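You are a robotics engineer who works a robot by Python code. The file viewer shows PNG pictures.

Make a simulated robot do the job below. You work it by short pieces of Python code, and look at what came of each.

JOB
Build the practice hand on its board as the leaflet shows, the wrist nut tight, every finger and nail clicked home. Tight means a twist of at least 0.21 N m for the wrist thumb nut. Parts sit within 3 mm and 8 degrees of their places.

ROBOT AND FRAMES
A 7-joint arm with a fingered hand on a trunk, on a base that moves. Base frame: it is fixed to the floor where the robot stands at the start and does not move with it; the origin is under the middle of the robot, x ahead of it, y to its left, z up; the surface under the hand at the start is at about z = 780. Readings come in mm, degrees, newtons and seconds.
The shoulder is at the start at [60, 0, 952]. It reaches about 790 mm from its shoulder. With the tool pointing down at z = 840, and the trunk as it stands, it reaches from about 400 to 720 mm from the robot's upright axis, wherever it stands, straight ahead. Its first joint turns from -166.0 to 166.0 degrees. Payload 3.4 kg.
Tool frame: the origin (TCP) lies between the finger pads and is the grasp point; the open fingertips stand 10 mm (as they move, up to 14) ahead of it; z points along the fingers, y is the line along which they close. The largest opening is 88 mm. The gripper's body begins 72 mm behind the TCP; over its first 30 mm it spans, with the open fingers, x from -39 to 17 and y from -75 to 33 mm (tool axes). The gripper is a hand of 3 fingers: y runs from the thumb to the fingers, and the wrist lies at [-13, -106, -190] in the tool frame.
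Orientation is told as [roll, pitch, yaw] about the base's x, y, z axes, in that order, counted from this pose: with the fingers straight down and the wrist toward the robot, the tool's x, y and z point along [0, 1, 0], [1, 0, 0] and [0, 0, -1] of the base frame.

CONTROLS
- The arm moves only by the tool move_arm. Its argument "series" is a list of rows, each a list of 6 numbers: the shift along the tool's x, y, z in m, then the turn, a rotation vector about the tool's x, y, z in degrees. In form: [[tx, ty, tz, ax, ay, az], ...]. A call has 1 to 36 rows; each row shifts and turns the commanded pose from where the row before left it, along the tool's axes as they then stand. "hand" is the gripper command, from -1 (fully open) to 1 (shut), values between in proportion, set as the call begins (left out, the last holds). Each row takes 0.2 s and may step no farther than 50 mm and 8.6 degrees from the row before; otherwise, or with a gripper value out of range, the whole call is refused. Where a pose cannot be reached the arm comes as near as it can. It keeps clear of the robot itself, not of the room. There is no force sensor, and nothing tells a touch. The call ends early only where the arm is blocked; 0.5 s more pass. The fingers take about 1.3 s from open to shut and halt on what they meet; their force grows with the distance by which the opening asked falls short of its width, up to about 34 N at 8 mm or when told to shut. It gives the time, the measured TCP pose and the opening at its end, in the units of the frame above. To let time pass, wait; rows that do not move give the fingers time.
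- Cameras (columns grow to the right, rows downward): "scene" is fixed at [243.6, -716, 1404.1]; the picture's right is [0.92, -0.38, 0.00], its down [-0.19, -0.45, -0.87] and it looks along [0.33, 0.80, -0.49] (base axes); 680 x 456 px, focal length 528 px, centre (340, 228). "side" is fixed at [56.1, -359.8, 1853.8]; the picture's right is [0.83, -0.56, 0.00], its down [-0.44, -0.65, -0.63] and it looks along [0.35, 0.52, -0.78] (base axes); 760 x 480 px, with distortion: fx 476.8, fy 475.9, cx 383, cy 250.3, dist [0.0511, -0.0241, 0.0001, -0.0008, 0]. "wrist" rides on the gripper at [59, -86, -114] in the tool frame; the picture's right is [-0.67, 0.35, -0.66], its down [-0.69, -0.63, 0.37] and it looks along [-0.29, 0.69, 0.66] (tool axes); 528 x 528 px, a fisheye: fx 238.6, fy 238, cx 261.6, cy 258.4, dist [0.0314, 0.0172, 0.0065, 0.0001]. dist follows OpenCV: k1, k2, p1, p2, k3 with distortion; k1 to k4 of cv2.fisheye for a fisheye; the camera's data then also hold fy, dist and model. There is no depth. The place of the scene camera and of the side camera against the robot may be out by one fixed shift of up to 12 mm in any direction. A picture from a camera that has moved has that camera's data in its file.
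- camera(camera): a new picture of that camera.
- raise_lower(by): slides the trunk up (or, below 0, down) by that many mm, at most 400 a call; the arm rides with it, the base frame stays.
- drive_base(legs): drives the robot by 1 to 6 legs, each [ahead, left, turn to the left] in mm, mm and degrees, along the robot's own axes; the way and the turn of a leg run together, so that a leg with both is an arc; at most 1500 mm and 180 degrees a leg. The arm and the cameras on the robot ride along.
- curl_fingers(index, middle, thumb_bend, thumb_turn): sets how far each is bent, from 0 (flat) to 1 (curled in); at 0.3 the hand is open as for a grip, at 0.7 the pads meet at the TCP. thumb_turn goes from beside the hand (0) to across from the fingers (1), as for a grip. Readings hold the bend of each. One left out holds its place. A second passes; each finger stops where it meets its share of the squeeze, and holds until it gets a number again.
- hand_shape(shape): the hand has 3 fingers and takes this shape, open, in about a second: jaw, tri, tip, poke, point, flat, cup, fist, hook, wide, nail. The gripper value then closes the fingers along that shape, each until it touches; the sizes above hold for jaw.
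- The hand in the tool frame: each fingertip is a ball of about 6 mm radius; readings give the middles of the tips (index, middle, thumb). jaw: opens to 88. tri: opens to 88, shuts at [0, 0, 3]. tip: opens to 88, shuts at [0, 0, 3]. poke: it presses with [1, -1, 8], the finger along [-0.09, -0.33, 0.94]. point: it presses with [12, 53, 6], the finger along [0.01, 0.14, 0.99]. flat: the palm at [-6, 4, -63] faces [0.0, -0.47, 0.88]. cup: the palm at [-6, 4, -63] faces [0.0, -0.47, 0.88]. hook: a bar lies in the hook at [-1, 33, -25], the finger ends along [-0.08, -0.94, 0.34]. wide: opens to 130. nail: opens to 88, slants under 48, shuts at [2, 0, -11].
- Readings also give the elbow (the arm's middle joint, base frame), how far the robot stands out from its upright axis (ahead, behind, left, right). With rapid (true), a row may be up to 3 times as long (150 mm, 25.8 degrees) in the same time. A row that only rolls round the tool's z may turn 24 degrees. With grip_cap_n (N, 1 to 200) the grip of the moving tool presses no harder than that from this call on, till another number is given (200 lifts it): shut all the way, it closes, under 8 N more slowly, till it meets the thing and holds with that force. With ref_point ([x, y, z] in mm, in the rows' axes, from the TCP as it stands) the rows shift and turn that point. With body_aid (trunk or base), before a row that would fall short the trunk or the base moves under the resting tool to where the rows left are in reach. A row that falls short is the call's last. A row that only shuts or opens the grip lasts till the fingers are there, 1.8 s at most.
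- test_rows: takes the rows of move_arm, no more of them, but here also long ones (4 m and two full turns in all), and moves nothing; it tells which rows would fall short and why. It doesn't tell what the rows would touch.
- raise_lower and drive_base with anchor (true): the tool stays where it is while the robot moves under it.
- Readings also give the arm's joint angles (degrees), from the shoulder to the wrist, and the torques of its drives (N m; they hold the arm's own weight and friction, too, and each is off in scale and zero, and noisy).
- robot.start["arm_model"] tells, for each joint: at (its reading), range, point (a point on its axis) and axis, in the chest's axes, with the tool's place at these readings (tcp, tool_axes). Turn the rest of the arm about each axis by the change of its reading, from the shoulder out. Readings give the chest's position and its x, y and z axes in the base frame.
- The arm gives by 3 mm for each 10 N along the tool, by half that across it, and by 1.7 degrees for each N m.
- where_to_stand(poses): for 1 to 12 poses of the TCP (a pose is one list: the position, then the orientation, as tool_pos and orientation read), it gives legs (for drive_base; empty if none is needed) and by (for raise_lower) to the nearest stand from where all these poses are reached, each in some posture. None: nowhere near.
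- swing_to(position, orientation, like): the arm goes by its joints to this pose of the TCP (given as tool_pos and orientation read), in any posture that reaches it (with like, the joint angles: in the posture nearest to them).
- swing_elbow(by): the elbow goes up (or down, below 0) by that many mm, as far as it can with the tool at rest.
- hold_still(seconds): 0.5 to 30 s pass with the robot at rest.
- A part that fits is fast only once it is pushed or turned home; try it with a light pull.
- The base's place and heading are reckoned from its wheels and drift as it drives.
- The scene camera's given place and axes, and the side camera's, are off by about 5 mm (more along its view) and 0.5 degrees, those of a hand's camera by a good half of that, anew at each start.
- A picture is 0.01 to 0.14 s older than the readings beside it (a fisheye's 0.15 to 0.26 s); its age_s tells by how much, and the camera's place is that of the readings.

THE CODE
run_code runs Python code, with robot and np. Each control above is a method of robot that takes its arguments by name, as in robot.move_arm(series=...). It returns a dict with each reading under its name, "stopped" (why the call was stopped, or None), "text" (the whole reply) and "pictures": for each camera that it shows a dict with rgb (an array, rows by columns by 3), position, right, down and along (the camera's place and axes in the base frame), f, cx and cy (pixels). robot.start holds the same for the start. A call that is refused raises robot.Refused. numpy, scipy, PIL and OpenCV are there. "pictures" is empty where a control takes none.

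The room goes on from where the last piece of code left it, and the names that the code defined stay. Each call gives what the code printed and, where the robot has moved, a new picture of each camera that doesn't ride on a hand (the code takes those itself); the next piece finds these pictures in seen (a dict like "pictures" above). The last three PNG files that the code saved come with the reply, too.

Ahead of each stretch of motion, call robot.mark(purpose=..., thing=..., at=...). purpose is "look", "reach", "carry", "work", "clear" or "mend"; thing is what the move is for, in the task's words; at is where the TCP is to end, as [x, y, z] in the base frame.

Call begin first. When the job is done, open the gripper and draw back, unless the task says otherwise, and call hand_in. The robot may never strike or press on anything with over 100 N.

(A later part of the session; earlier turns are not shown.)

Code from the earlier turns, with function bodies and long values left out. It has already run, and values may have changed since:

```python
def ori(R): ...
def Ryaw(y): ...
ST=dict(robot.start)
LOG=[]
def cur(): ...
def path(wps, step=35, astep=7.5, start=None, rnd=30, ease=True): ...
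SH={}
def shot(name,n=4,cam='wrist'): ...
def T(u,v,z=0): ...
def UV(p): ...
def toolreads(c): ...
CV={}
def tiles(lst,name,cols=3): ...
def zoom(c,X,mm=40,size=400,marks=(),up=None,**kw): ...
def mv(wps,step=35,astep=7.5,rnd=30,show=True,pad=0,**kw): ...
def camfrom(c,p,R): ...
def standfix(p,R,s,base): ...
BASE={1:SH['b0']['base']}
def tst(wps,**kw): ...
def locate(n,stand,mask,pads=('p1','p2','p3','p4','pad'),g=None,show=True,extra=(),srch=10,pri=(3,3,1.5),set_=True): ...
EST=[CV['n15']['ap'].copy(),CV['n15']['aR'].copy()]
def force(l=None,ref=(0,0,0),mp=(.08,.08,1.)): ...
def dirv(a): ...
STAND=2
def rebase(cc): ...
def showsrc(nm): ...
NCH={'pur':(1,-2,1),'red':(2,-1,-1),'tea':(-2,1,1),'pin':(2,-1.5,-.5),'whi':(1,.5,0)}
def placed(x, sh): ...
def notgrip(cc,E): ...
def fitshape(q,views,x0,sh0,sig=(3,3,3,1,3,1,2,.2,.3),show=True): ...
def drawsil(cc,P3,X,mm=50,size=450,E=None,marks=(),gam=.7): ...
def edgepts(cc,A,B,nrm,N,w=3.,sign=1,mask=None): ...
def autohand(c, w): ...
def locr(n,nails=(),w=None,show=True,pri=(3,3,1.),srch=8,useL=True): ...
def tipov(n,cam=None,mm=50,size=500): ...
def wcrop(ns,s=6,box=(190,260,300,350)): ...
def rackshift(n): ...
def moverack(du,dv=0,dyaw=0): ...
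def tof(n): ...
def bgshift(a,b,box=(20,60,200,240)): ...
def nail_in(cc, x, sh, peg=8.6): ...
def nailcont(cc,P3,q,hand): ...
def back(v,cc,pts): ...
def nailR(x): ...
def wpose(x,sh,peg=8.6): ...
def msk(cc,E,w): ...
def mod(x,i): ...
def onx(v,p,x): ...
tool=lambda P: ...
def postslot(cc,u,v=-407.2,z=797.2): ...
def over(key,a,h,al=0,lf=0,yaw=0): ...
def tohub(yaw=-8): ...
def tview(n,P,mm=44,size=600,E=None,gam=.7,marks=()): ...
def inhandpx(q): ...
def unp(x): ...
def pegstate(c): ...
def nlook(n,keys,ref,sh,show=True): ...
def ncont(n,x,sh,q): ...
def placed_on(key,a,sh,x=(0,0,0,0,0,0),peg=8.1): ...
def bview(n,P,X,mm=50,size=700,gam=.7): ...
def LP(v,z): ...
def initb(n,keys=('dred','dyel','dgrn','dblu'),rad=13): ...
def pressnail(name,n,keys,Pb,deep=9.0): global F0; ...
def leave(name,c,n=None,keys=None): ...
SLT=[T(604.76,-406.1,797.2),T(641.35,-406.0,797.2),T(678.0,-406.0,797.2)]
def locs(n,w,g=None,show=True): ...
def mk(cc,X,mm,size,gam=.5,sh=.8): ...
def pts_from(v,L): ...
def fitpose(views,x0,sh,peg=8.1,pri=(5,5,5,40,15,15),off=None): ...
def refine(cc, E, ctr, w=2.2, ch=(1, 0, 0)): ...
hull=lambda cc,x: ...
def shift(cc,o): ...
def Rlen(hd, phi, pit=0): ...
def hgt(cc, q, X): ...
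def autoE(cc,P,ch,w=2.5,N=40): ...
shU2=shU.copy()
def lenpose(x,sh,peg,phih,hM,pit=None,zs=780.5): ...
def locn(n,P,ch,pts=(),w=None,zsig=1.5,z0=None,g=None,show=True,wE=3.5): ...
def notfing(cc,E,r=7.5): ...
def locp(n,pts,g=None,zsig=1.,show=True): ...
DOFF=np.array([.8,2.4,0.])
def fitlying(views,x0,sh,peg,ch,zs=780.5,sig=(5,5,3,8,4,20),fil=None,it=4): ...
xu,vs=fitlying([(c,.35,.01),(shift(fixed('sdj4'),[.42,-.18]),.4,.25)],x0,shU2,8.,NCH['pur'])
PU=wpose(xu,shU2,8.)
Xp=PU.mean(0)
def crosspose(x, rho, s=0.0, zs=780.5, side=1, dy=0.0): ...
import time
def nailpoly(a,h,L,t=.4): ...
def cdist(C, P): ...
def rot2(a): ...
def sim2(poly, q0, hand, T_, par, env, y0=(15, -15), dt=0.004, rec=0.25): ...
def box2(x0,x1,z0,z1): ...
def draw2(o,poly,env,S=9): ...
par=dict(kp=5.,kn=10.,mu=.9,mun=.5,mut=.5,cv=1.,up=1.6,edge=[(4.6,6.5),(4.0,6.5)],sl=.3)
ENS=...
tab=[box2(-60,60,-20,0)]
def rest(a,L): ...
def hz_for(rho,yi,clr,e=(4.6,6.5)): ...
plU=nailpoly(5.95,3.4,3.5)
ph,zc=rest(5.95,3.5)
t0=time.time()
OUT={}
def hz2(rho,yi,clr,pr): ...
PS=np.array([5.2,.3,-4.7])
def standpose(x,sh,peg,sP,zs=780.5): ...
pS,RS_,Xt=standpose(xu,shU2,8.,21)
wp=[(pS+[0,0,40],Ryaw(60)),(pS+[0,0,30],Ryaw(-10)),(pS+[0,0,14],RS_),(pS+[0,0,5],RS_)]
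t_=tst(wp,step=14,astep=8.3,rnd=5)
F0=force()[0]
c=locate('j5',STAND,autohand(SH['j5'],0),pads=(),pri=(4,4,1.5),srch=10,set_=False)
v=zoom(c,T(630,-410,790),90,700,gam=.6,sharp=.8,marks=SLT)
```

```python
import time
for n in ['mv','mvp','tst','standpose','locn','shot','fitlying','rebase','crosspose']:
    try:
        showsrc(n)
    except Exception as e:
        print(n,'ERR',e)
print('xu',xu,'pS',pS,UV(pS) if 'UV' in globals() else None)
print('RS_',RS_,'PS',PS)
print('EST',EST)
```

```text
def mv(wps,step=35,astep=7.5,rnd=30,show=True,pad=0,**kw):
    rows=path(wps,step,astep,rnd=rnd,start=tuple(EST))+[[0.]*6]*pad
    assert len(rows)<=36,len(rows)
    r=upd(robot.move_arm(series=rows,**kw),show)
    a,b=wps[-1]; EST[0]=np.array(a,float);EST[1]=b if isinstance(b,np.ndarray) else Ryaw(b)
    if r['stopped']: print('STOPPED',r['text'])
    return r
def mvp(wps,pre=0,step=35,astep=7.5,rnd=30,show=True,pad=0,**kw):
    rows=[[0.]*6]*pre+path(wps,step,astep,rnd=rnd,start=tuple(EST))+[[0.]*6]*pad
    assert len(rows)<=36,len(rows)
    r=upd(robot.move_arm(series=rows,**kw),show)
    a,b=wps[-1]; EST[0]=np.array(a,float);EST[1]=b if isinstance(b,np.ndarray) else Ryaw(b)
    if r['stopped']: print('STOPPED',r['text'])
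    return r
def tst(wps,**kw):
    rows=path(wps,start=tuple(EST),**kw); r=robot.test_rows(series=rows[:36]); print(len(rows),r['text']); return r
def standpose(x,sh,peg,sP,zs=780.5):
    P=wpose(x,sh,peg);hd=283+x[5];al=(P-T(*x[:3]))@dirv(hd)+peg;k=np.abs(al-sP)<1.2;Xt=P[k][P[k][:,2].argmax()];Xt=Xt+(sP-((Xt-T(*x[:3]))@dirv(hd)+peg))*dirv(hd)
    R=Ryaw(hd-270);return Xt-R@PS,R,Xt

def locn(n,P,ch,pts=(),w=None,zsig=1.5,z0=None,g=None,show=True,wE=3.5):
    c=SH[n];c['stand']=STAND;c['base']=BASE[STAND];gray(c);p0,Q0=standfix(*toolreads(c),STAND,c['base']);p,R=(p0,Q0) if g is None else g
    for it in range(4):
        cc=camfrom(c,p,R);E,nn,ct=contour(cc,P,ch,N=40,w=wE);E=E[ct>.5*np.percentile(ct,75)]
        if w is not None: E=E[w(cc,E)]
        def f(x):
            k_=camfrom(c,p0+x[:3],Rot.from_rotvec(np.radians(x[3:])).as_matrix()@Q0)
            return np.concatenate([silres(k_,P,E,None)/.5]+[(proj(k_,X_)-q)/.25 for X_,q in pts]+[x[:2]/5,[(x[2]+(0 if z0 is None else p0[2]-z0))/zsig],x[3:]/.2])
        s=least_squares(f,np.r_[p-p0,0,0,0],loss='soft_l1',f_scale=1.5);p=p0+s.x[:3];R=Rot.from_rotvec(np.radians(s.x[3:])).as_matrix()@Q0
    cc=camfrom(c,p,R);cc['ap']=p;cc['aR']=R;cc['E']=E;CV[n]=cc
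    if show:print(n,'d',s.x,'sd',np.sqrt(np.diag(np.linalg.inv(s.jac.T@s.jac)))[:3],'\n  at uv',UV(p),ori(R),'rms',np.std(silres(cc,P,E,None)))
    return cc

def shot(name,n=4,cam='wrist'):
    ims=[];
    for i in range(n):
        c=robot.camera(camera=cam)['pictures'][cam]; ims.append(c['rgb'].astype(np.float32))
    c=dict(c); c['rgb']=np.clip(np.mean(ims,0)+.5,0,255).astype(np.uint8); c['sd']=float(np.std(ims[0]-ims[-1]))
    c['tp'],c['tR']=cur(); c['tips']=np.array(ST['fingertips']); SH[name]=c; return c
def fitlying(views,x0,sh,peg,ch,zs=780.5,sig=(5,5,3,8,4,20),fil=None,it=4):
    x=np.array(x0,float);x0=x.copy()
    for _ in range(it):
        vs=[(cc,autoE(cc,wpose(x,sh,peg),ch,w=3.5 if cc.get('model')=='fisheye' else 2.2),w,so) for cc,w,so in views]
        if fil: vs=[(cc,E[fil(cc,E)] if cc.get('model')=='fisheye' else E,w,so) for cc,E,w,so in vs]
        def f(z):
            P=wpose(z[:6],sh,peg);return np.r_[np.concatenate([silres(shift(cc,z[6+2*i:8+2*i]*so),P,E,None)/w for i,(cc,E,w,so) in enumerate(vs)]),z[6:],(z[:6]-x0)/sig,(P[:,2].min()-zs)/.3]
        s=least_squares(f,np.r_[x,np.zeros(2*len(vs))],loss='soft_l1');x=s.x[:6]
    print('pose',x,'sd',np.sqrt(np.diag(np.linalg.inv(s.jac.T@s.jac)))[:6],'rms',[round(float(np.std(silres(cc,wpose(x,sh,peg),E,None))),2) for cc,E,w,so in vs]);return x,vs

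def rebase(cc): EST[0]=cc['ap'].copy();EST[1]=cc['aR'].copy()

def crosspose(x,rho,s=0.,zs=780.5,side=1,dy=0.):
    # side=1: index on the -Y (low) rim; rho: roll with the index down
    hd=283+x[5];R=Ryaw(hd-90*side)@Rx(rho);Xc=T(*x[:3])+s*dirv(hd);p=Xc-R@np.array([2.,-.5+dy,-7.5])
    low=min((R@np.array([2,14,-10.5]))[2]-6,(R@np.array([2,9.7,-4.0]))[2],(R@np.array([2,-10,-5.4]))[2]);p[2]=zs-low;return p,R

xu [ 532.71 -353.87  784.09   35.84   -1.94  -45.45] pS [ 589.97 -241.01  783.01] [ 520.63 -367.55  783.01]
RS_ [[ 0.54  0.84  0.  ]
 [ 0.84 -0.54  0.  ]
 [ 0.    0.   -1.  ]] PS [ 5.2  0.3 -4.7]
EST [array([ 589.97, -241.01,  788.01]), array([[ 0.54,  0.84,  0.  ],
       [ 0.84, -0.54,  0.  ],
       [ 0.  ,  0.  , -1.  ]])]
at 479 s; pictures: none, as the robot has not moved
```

```python
from PIL import Image
Image.fromarray(SH['j5']['rgb']).resize((1056,1056),Image.LANCZOS).save('j5.png')
import linecache
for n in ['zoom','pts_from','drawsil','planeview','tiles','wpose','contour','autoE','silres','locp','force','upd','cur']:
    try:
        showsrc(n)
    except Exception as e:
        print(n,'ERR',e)
print(SLT, v if 'v' in globals() and not isinstance(v,dict) else type(v))
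```

```text
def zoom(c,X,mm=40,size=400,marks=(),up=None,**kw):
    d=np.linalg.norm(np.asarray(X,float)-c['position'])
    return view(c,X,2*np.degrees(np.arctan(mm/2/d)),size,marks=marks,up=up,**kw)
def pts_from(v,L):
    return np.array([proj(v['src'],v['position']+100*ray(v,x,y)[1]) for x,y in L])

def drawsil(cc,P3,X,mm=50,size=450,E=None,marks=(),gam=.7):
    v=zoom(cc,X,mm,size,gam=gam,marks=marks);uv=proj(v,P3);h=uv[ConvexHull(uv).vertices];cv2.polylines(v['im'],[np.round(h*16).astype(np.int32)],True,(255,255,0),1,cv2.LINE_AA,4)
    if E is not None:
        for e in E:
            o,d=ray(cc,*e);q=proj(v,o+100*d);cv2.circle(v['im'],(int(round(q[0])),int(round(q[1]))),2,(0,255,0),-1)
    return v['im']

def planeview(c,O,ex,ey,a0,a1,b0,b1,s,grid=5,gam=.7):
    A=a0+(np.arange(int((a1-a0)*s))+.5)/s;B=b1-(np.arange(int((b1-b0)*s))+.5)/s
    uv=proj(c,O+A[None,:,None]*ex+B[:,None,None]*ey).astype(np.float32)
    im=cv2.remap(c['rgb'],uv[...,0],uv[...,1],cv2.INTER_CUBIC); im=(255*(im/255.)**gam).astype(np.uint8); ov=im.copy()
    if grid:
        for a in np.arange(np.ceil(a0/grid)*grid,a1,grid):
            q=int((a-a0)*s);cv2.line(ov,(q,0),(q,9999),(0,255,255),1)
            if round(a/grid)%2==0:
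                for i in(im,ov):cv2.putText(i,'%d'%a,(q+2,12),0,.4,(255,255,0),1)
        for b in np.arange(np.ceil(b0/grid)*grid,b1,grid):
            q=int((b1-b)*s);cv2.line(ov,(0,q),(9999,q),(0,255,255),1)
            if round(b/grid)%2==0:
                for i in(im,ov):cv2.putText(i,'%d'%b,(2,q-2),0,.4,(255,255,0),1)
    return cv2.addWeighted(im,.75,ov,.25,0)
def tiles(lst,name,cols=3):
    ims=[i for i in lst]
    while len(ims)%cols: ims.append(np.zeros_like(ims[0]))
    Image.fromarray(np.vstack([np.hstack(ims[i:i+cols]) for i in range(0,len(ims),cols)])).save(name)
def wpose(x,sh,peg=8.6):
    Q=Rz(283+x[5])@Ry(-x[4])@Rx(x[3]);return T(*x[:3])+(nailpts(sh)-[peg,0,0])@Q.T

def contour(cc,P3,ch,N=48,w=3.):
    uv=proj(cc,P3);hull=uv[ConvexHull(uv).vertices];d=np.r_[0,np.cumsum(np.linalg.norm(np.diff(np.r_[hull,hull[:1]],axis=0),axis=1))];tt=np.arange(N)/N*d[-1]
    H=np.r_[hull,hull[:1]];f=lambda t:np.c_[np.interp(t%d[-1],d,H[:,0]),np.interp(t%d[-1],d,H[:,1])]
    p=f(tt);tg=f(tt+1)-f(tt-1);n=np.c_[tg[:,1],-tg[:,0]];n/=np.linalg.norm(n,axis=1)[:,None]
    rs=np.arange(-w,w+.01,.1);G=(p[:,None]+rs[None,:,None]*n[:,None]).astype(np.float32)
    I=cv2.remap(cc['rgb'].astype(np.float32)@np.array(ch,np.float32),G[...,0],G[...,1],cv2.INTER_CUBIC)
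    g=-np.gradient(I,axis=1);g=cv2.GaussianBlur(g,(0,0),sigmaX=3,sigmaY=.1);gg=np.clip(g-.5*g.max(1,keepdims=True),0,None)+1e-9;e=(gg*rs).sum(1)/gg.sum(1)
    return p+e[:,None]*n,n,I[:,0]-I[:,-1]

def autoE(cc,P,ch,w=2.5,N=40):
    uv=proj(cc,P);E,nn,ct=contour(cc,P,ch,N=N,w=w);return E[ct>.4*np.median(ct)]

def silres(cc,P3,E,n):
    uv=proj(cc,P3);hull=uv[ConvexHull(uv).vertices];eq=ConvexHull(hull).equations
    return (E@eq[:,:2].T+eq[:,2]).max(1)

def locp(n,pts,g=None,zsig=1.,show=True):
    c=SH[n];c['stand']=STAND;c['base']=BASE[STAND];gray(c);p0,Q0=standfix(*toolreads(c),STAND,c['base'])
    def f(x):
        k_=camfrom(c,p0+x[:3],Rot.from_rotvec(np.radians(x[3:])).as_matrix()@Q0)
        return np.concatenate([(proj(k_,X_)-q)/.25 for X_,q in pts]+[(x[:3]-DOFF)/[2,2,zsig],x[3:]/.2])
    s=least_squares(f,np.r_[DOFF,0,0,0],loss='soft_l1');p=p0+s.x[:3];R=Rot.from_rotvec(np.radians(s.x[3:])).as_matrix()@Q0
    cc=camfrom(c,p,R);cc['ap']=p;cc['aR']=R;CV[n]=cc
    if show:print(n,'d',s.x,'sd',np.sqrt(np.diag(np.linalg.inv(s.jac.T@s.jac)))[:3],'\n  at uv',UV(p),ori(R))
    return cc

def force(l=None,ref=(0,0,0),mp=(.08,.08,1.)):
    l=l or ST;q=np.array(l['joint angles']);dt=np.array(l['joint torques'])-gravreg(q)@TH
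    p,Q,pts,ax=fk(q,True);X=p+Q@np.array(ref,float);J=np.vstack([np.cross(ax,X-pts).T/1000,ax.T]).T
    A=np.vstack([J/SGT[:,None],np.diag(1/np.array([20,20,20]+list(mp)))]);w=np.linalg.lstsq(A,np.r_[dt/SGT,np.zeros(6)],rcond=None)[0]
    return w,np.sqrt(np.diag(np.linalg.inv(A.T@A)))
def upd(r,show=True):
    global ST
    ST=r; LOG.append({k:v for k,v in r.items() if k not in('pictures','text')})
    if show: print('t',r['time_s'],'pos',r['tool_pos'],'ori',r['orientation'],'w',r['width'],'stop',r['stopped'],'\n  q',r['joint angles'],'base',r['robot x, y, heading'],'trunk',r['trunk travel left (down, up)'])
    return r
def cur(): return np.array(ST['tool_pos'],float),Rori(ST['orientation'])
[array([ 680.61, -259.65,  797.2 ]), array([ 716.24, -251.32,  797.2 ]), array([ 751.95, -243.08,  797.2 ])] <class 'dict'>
at 479 s; pictures: j5.png
```

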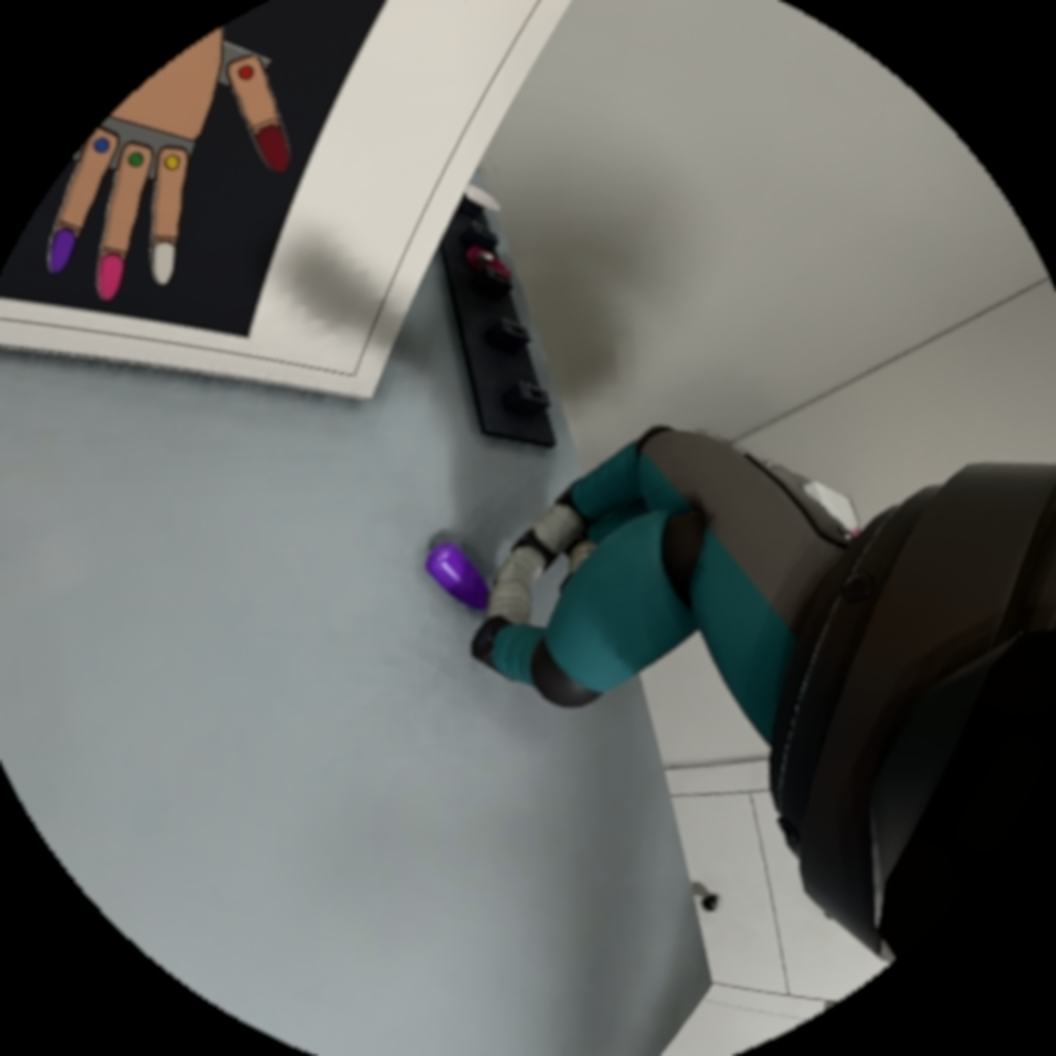

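```python
q2=pts_from(v,[(478,381),(253,286)])
print(q2)
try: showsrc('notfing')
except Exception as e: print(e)
c0=c
c=locn('j5',PU,NCH['pur'],pts=[],w=None,g=(c0['ap'],c0['aR']))
cA=c
cB=locn('j5',PU,NCH['pur'],pts=[(SLT[0],q2[0]),(SLT[1],q2[1])],w=None,g=(c0['ap'],c0['aR']))
print('c0',UV(c0['ap']),'reads',UV(cur()[0]),'DOFF',DOFF)
tiles([drawsil(cA,PU,Xp,56,600,E=cA['E']),drawsil(cB,PU,Xp,56,600,E=cB['E'])],'/tmp/a.png',2)
for nm in('scj5','sdj5'): print(nm,SH[nm]['rgb'].shape)
```

```text
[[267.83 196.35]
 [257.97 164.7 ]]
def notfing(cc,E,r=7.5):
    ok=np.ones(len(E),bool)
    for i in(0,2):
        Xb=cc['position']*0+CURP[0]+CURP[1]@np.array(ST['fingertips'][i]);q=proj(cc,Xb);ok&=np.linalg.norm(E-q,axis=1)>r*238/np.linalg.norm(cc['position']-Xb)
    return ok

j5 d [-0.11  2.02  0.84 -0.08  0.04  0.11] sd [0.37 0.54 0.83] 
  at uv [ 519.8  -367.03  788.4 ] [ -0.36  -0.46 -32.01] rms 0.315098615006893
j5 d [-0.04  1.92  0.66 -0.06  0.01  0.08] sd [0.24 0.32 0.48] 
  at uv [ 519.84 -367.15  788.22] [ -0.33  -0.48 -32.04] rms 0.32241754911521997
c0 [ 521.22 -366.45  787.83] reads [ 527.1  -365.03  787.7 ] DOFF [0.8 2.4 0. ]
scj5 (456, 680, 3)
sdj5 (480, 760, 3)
at 479 s; pictures: a.png
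```

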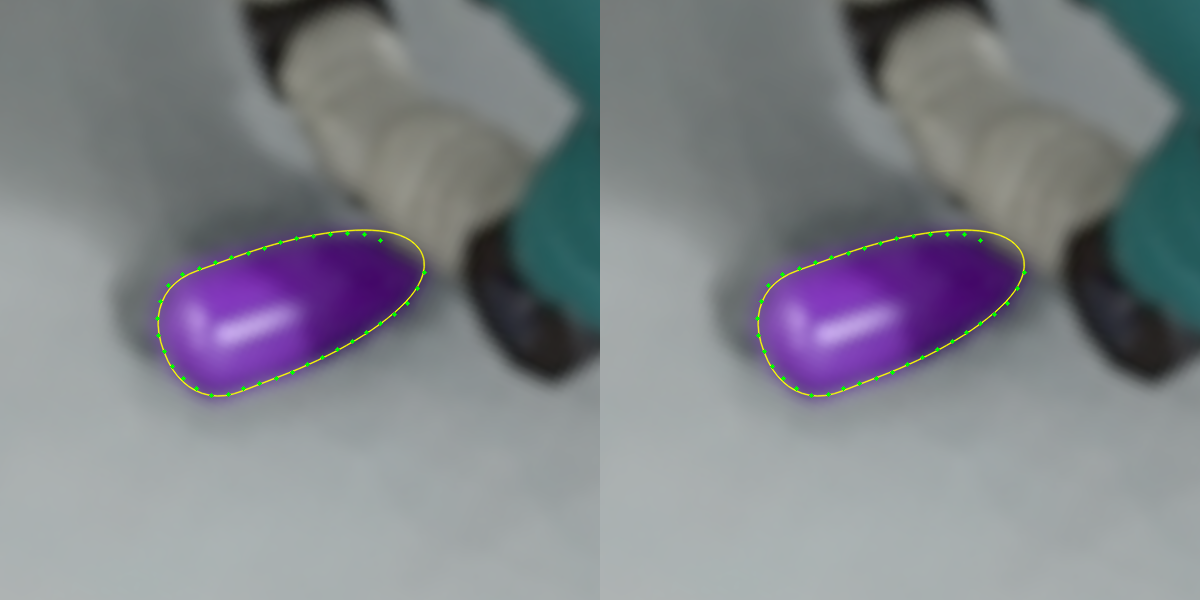

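```python
rebase(cB)
ey=RS_[:,1]
pE=pS+3.3*ey+[0,0,-2.5]
robot.mark(purpose='mend',thing='purple nail',at=[float(v_) for v_ in pE])
wp=[(pS+[0,0,.5],RS_),(pS+1.1*ey+[0,0,-.8],RS_),(pS+2.2*ey+[0,0,-1.7],RS_),(pE,RS_),(pE+[0,0,-.8],RS_)]
rows=path(wp[:1],2.5,5,rnd=0,start=tuple(EST));print(len(rows))
mv(wp,step=1.6,astep=5,rnd=0,pad=2)
print('F',force()[0]-F0)
shot('j6',20);shot('scj6',20,'scene');shot('sdj6',20,'side');print(ST['fingertips'])
c=locp('j6',[]) if False else None
c=SH['j6'];c['stand']=STAND;c['base']=BASE[STAND]
p0,Q0=standfix(*toolreads(c),STAND,c['base']);cc=camfrom(c,p0+[-.04,1.92,.66],Q0);cc['ap']=p0+[-.04,1.92,.66];cc['aR']=Q0;CV['j6']=cc;print(UV(cc['ap']))
tiles([drawsil(cB,PU,Xp,56,600),drawsil(cc,PU,Xp,56,600)],'/tmp/a.png',2)
```

```text
3
t 481.6 pos [599.1, -238.9, 779.9] ori [0.0, 0.1, -32.9] w 0.2 stop None 
  q [-133.6, -32.4, -122.8, 120.8, -87.1, 51.1, 112.6] base [117.5, -302.8, 12.1] trunk [-425.0, 165.0]
F [-1.34  0.7   0.86  0.09  0.    0.09]
[[3.8, 2.2, -10.8], [-6.9, -1.4, -49.3], [2.1, -6.5, -12.1]]
[ 523.06 -370.08  780.93]
at 482 s; pictures: scene, side, a.png
```

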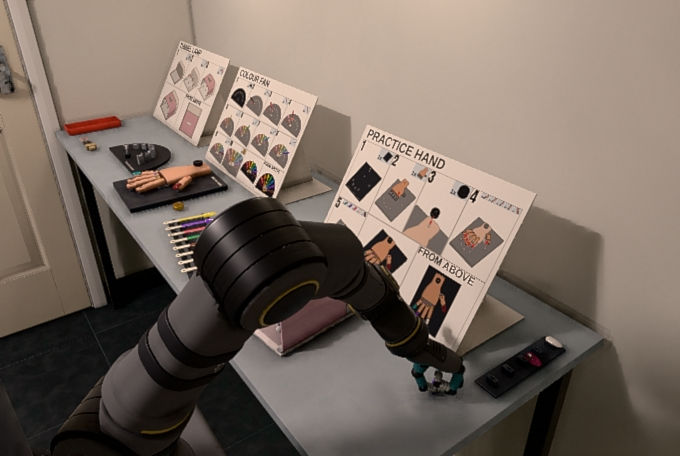

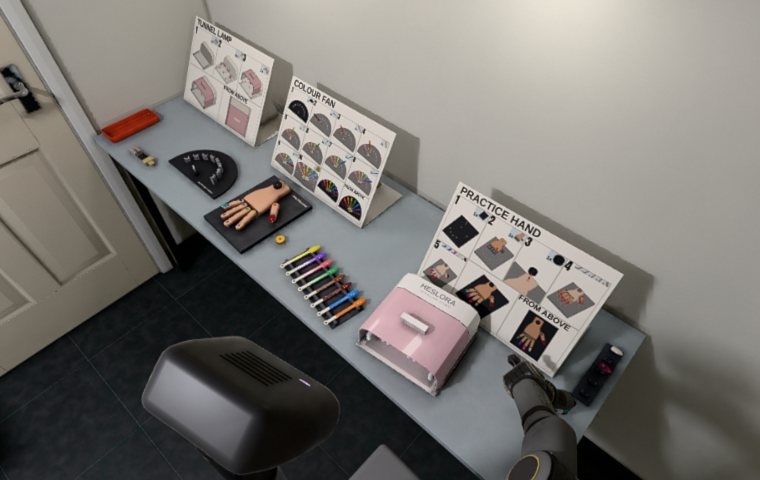

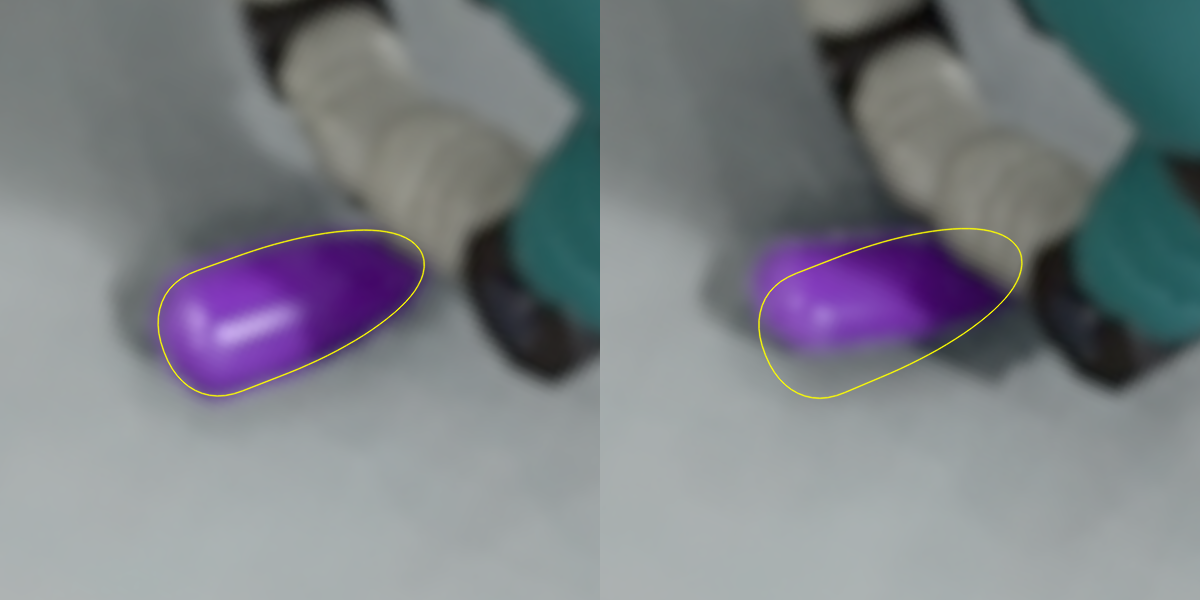

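```python
cc=CV['j6']
v=zoom(cc,T(630,-410,790),90,700,gam=.6,sharp=.8,marks=SLT)
v5=zoom(cB,T(630,-410,790),90,700,gam=.6,sharp=.8,marks=SLT)
tiles([v5['im'],v['im']],'/tmp/b.png',2)
CURP=(cc['ap'],cc['aR'])
res=[]
for r0 in(-30,-10,0,15):
    x0=xu.copy();x0[3]=r0;x0[4]=-10;x0[:2]+=UV(T(0,0,0)+ey*2.5)[:2]-UV(T(0,0,0))[:2]
    x,vs=fitlying([(cc,.4,0.)],x0,shU2,8.,NCH['pur'],sig=(5,5,3,15,6,20),fil=lambda c_,E:notfing(c_,E,8.5),it=5);res.append((x,vs))
tiles([drawsil(cc,wpose(x,shU2,8.),Xp,56,500,E=vs[0][1]) for x,vs in res],'/tmp/a.png',2)
```

```text
pose [ 533.76 -355.9   785.16   -1.65  -14.24  -53.83] sd [0.24 0.8  0.93 1.44 2.78 2.79] rms [0.2]
pose [ 533.76 -355.89  785.15   -1.64  -14.26  -53.74] sd [0.23 0.76 0.87 1.54 2.57 2.54] rms [0.21]
pose [ 533.76 -355.9   785.15   -1.55  -14.26  -53.71] sd [0.24 0.77 0.88 1.53 2.6  2.55] rms [0.21]
pose [ 533.76 -355.9   785.15   -1.45  -14.29  -53.64] sd [0.23 0.75 0.86 1.56 2.54 2.51] rms [0.21]
at 482 s; pictures: b.png, a.png
```

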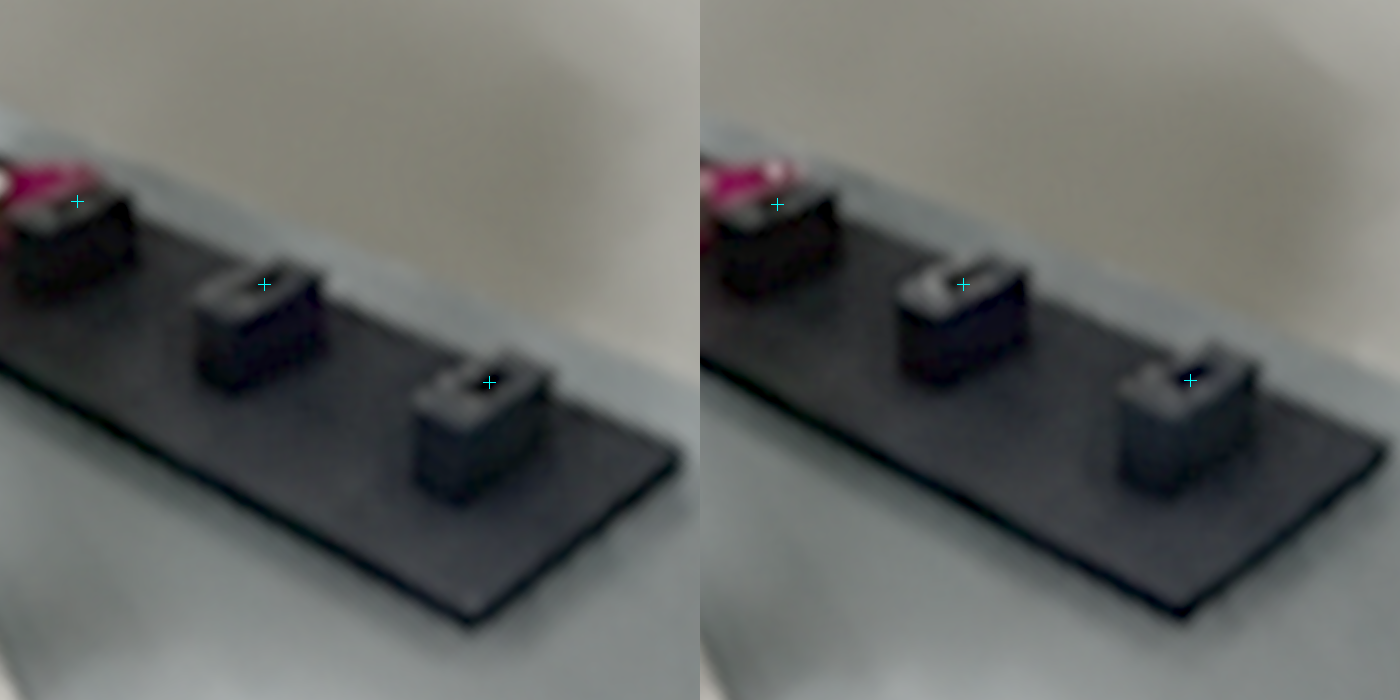

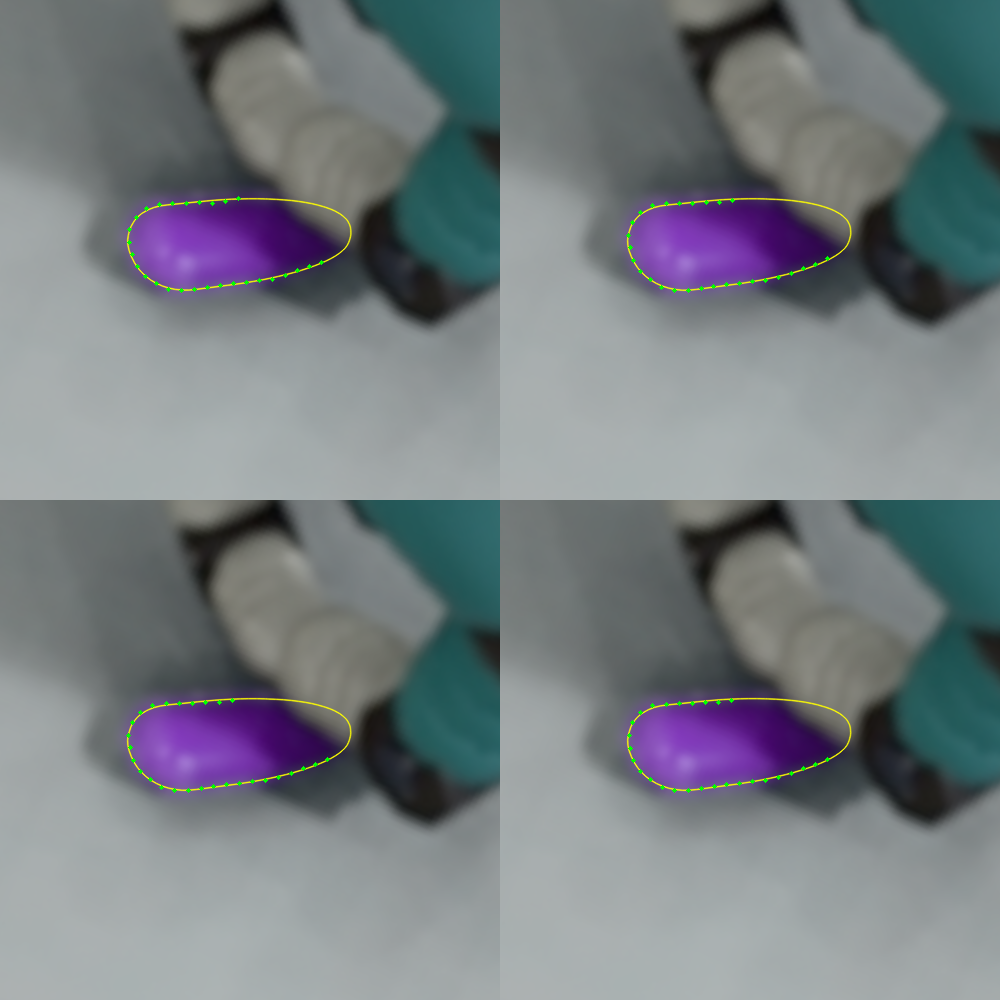

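```python
xs=res[1][0].copy()
rebase(cc);p_,R_=EST[0].copy(),EST[1].copy()
robot.mark(purpose='reach',thing='purple nail',at=[float(v_) for v_ in p_+[0,0,6]])
mv([(p_+[0,0,1.],R_),(p_+[0,0,2.5],R_),(p_+[0,0,6],R_)],step=1.8,astep=5,rnd=0,pad=2)
shot('j7',20);shot('scj7',20,'scene')
c=SH['j7'];c['stand']=STAND;c['base']=BASE[STAND]
p0,Q0=standfix(*toolreads(c),STAND,c['base']);c7=camfrom(c,p0+[-.04,1.92,.66],Q0);c7['ap']=p0+[-.04,1.92,.66];c7['aR']=Q0;CV['j7']=c7;print(UV(c7['ap']))
CURP=(c7['ap'],c7['aR'])
x,vs=fitlying([(c7,.4,0.)],xs,shU2,8.,NCH['pur'],sig=(5,5,3,15,6,20),fil=lambda c_,E:notfing(c_,E,7.5),it=5)
v=zoom(c7,T(630,-410,790),90,600,gam=.6,sharp=.8,marks=SLT)
tiles([drawsil(c7,wpose(x,shU2,8.),Xp,56,600,E=vs[0][1]),v['im']],'/tmp/a.png',2)
```

```text
t 483.1 pos [599.5, -239.7, 785.2] ori [0.0, 0.1, -32.9] w 0.2 stop None 
  q [-132.9, -31.6, -122.0, 120.6, -86.0, 51.2, 111.6] base [117.5, -302.8, 12.1] trunk [-425.0, 165.0]
[ 523.39 -370.09  786.22]
pose [ 534.4  -355.8   784.82   -3.03  -13.05  -53.91] sd [0.2  0.45 0.58 1.39 1.4  1.47] rms [0.32]
at 483 s; pictures: scene, side, a.png
```

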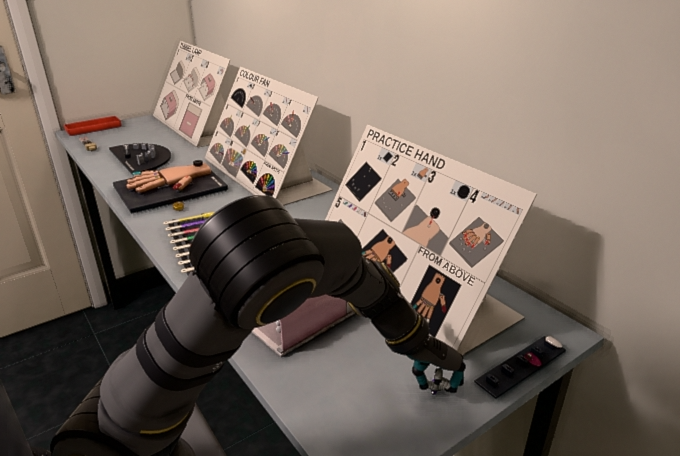

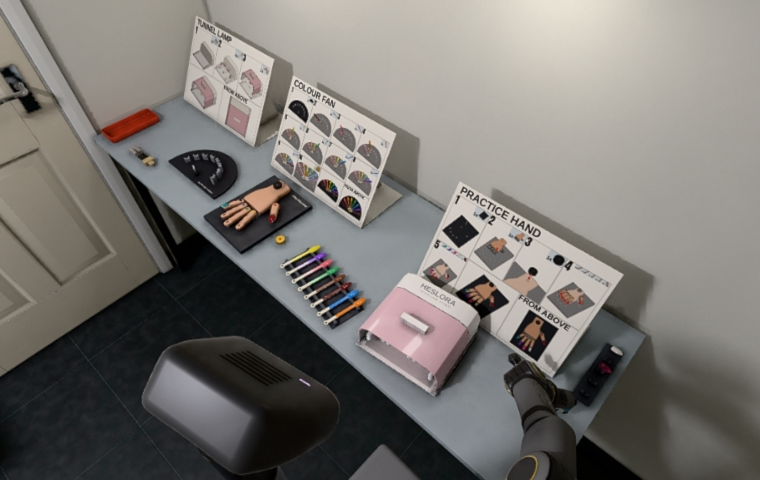

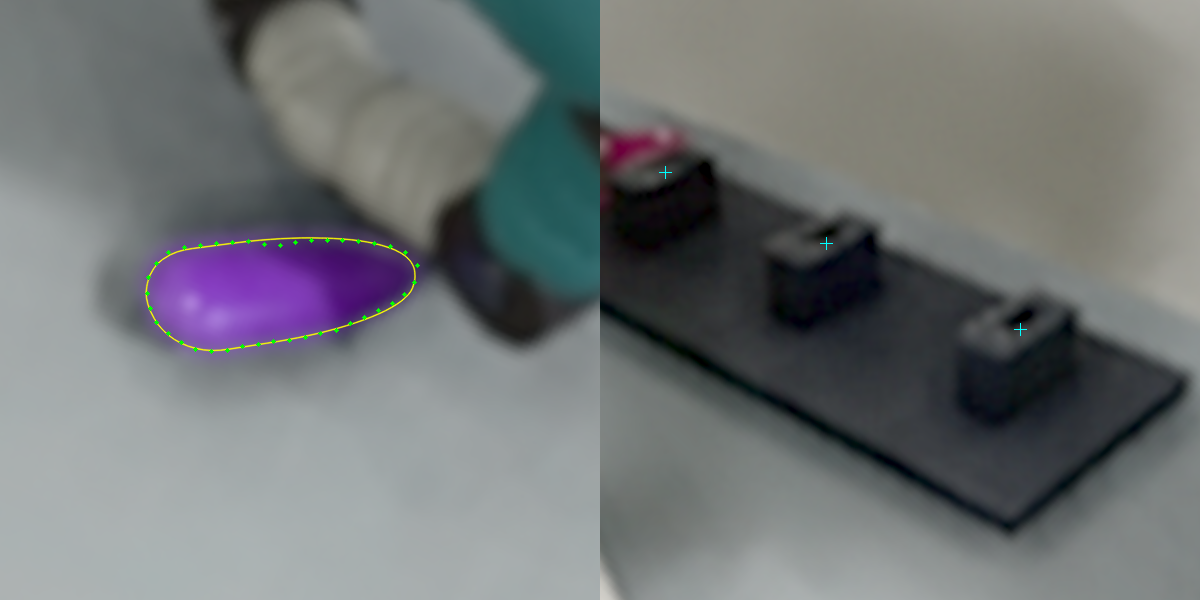

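```python
v=zoom(c7,T(622,-408,795),60,800,gam=.55,sharp=.8,marks=SLT);v6=zoom(CV['j6'],T(622,-408,795),60,800,gam=.55,sharp=.8,marks=SLT)
tiles([v6['im'],v['im']],'/tmp/a.png',2)
print(SH['j7'].get('age_s'),LOG[-1])
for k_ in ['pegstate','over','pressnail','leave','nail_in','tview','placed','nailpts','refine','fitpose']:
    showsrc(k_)
```

```text
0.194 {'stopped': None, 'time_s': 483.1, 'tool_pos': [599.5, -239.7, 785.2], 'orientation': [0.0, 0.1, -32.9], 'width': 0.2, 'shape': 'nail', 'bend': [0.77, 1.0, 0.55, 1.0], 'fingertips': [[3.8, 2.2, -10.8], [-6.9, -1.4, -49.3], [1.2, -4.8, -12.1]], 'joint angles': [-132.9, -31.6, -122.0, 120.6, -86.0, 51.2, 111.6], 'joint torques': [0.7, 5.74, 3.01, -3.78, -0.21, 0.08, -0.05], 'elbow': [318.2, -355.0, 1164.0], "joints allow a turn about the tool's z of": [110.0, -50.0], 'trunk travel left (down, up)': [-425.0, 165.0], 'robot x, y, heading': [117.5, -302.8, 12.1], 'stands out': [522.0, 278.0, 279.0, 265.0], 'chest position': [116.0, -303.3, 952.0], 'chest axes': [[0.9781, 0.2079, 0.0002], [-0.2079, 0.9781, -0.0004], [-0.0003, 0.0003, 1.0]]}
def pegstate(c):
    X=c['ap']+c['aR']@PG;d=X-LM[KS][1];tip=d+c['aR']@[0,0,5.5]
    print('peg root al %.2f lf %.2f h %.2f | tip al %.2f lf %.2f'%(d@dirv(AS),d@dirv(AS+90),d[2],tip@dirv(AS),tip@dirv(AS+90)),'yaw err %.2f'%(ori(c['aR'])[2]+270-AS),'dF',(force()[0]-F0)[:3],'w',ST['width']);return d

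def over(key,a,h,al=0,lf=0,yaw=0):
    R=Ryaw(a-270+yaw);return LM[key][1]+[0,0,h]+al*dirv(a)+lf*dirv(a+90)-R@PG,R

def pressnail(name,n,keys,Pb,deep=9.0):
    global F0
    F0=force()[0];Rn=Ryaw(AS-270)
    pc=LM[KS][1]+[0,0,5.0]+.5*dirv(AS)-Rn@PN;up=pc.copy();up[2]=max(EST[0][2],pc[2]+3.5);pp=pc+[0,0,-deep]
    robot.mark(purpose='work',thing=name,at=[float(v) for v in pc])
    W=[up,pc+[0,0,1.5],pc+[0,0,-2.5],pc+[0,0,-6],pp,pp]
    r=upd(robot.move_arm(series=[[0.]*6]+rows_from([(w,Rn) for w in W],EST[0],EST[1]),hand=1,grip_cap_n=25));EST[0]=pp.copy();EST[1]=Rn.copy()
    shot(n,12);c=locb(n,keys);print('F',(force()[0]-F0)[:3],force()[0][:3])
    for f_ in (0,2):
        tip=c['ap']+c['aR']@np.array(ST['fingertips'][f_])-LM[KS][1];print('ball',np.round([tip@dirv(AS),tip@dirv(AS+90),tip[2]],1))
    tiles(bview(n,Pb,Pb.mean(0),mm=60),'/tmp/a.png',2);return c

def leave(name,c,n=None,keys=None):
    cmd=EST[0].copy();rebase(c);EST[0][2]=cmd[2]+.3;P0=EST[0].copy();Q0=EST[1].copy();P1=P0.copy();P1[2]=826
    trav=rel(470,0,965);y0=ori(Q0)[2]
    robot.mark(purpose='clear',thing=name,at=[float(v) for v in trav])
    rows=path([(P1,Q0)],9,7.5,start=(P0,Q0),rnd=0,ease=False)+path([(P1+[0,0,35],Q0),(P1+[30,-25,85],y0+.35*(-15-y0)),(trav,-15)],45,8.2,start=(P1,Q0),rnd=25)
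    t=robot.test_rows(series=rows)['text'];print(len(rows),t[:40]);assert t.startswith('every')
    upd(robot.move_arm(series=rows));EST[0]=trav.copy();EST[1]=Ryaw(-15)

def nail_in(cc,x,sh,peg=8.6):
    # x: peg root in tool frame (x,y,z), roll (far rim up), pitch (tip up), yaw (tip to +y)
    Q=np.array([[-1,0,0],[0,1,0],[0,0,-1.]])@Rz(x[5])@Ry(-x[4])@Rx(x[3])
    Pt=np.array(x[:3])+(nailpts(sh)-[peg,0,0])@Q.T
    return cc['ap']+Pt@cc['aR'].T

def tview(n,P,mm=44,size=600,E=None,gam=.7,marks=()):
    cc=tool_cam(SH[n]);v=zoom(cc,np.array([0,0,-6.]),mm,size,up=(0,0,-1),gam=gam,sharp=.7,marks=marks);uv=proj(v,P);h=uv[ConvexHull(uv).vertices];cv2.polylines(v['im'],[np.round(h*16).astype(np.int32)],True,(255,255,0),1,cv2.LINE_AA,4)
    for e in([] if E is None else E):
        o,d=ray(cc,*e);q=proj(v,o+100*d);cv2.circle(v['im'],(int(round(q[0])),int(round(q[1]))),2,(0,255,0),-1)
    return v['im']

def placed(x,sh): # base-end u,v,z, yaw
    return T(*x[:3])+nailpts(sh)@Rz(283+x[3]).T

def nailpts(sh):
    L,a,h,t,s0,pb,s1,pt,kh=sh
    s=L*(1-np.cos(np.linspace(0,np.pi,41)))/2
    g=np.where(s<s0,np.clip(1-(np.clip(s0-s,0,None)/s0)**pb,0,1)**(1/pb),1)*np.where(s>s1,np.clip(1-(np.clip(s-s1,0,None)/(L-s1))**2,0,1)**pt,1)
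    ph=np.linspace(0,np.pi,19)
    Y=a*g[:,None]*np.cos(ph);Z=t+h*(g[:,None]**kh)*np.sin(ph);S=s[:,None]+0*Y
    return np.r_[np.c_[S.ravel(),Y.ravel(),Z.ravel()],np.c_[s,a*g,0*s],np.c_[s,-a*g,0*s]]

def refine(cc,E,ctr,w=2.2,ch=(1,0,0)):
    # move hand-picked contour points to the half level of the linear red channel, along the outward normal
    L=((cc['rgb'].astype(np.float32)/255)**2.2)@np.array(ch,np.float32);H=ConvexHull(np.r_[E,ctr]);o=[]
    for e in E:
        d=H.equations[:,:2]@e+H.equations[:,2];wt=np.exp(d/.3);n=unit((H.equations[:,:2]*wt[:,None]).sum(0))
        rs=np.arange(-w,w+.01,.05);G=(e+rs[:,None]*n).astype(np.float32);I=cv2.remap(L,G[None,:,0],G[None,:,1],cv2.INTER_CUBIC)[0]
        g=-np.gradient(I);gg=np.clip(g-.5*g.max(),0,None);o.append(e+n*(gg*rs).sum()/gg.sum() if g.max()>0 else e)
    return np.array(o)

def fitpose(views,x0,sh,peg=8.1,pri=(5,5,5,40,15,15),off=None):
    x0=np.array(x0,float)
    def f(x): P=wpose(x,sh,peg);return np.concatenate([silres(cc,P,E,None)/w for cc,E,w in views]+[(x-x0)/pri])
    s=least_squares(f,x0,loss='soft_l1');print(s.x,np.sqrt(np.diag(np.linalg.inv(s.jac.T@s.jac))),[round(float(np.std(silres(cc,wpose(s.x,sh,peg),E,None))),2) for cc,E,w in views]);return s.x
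at 483 s; pictures: a.png
```

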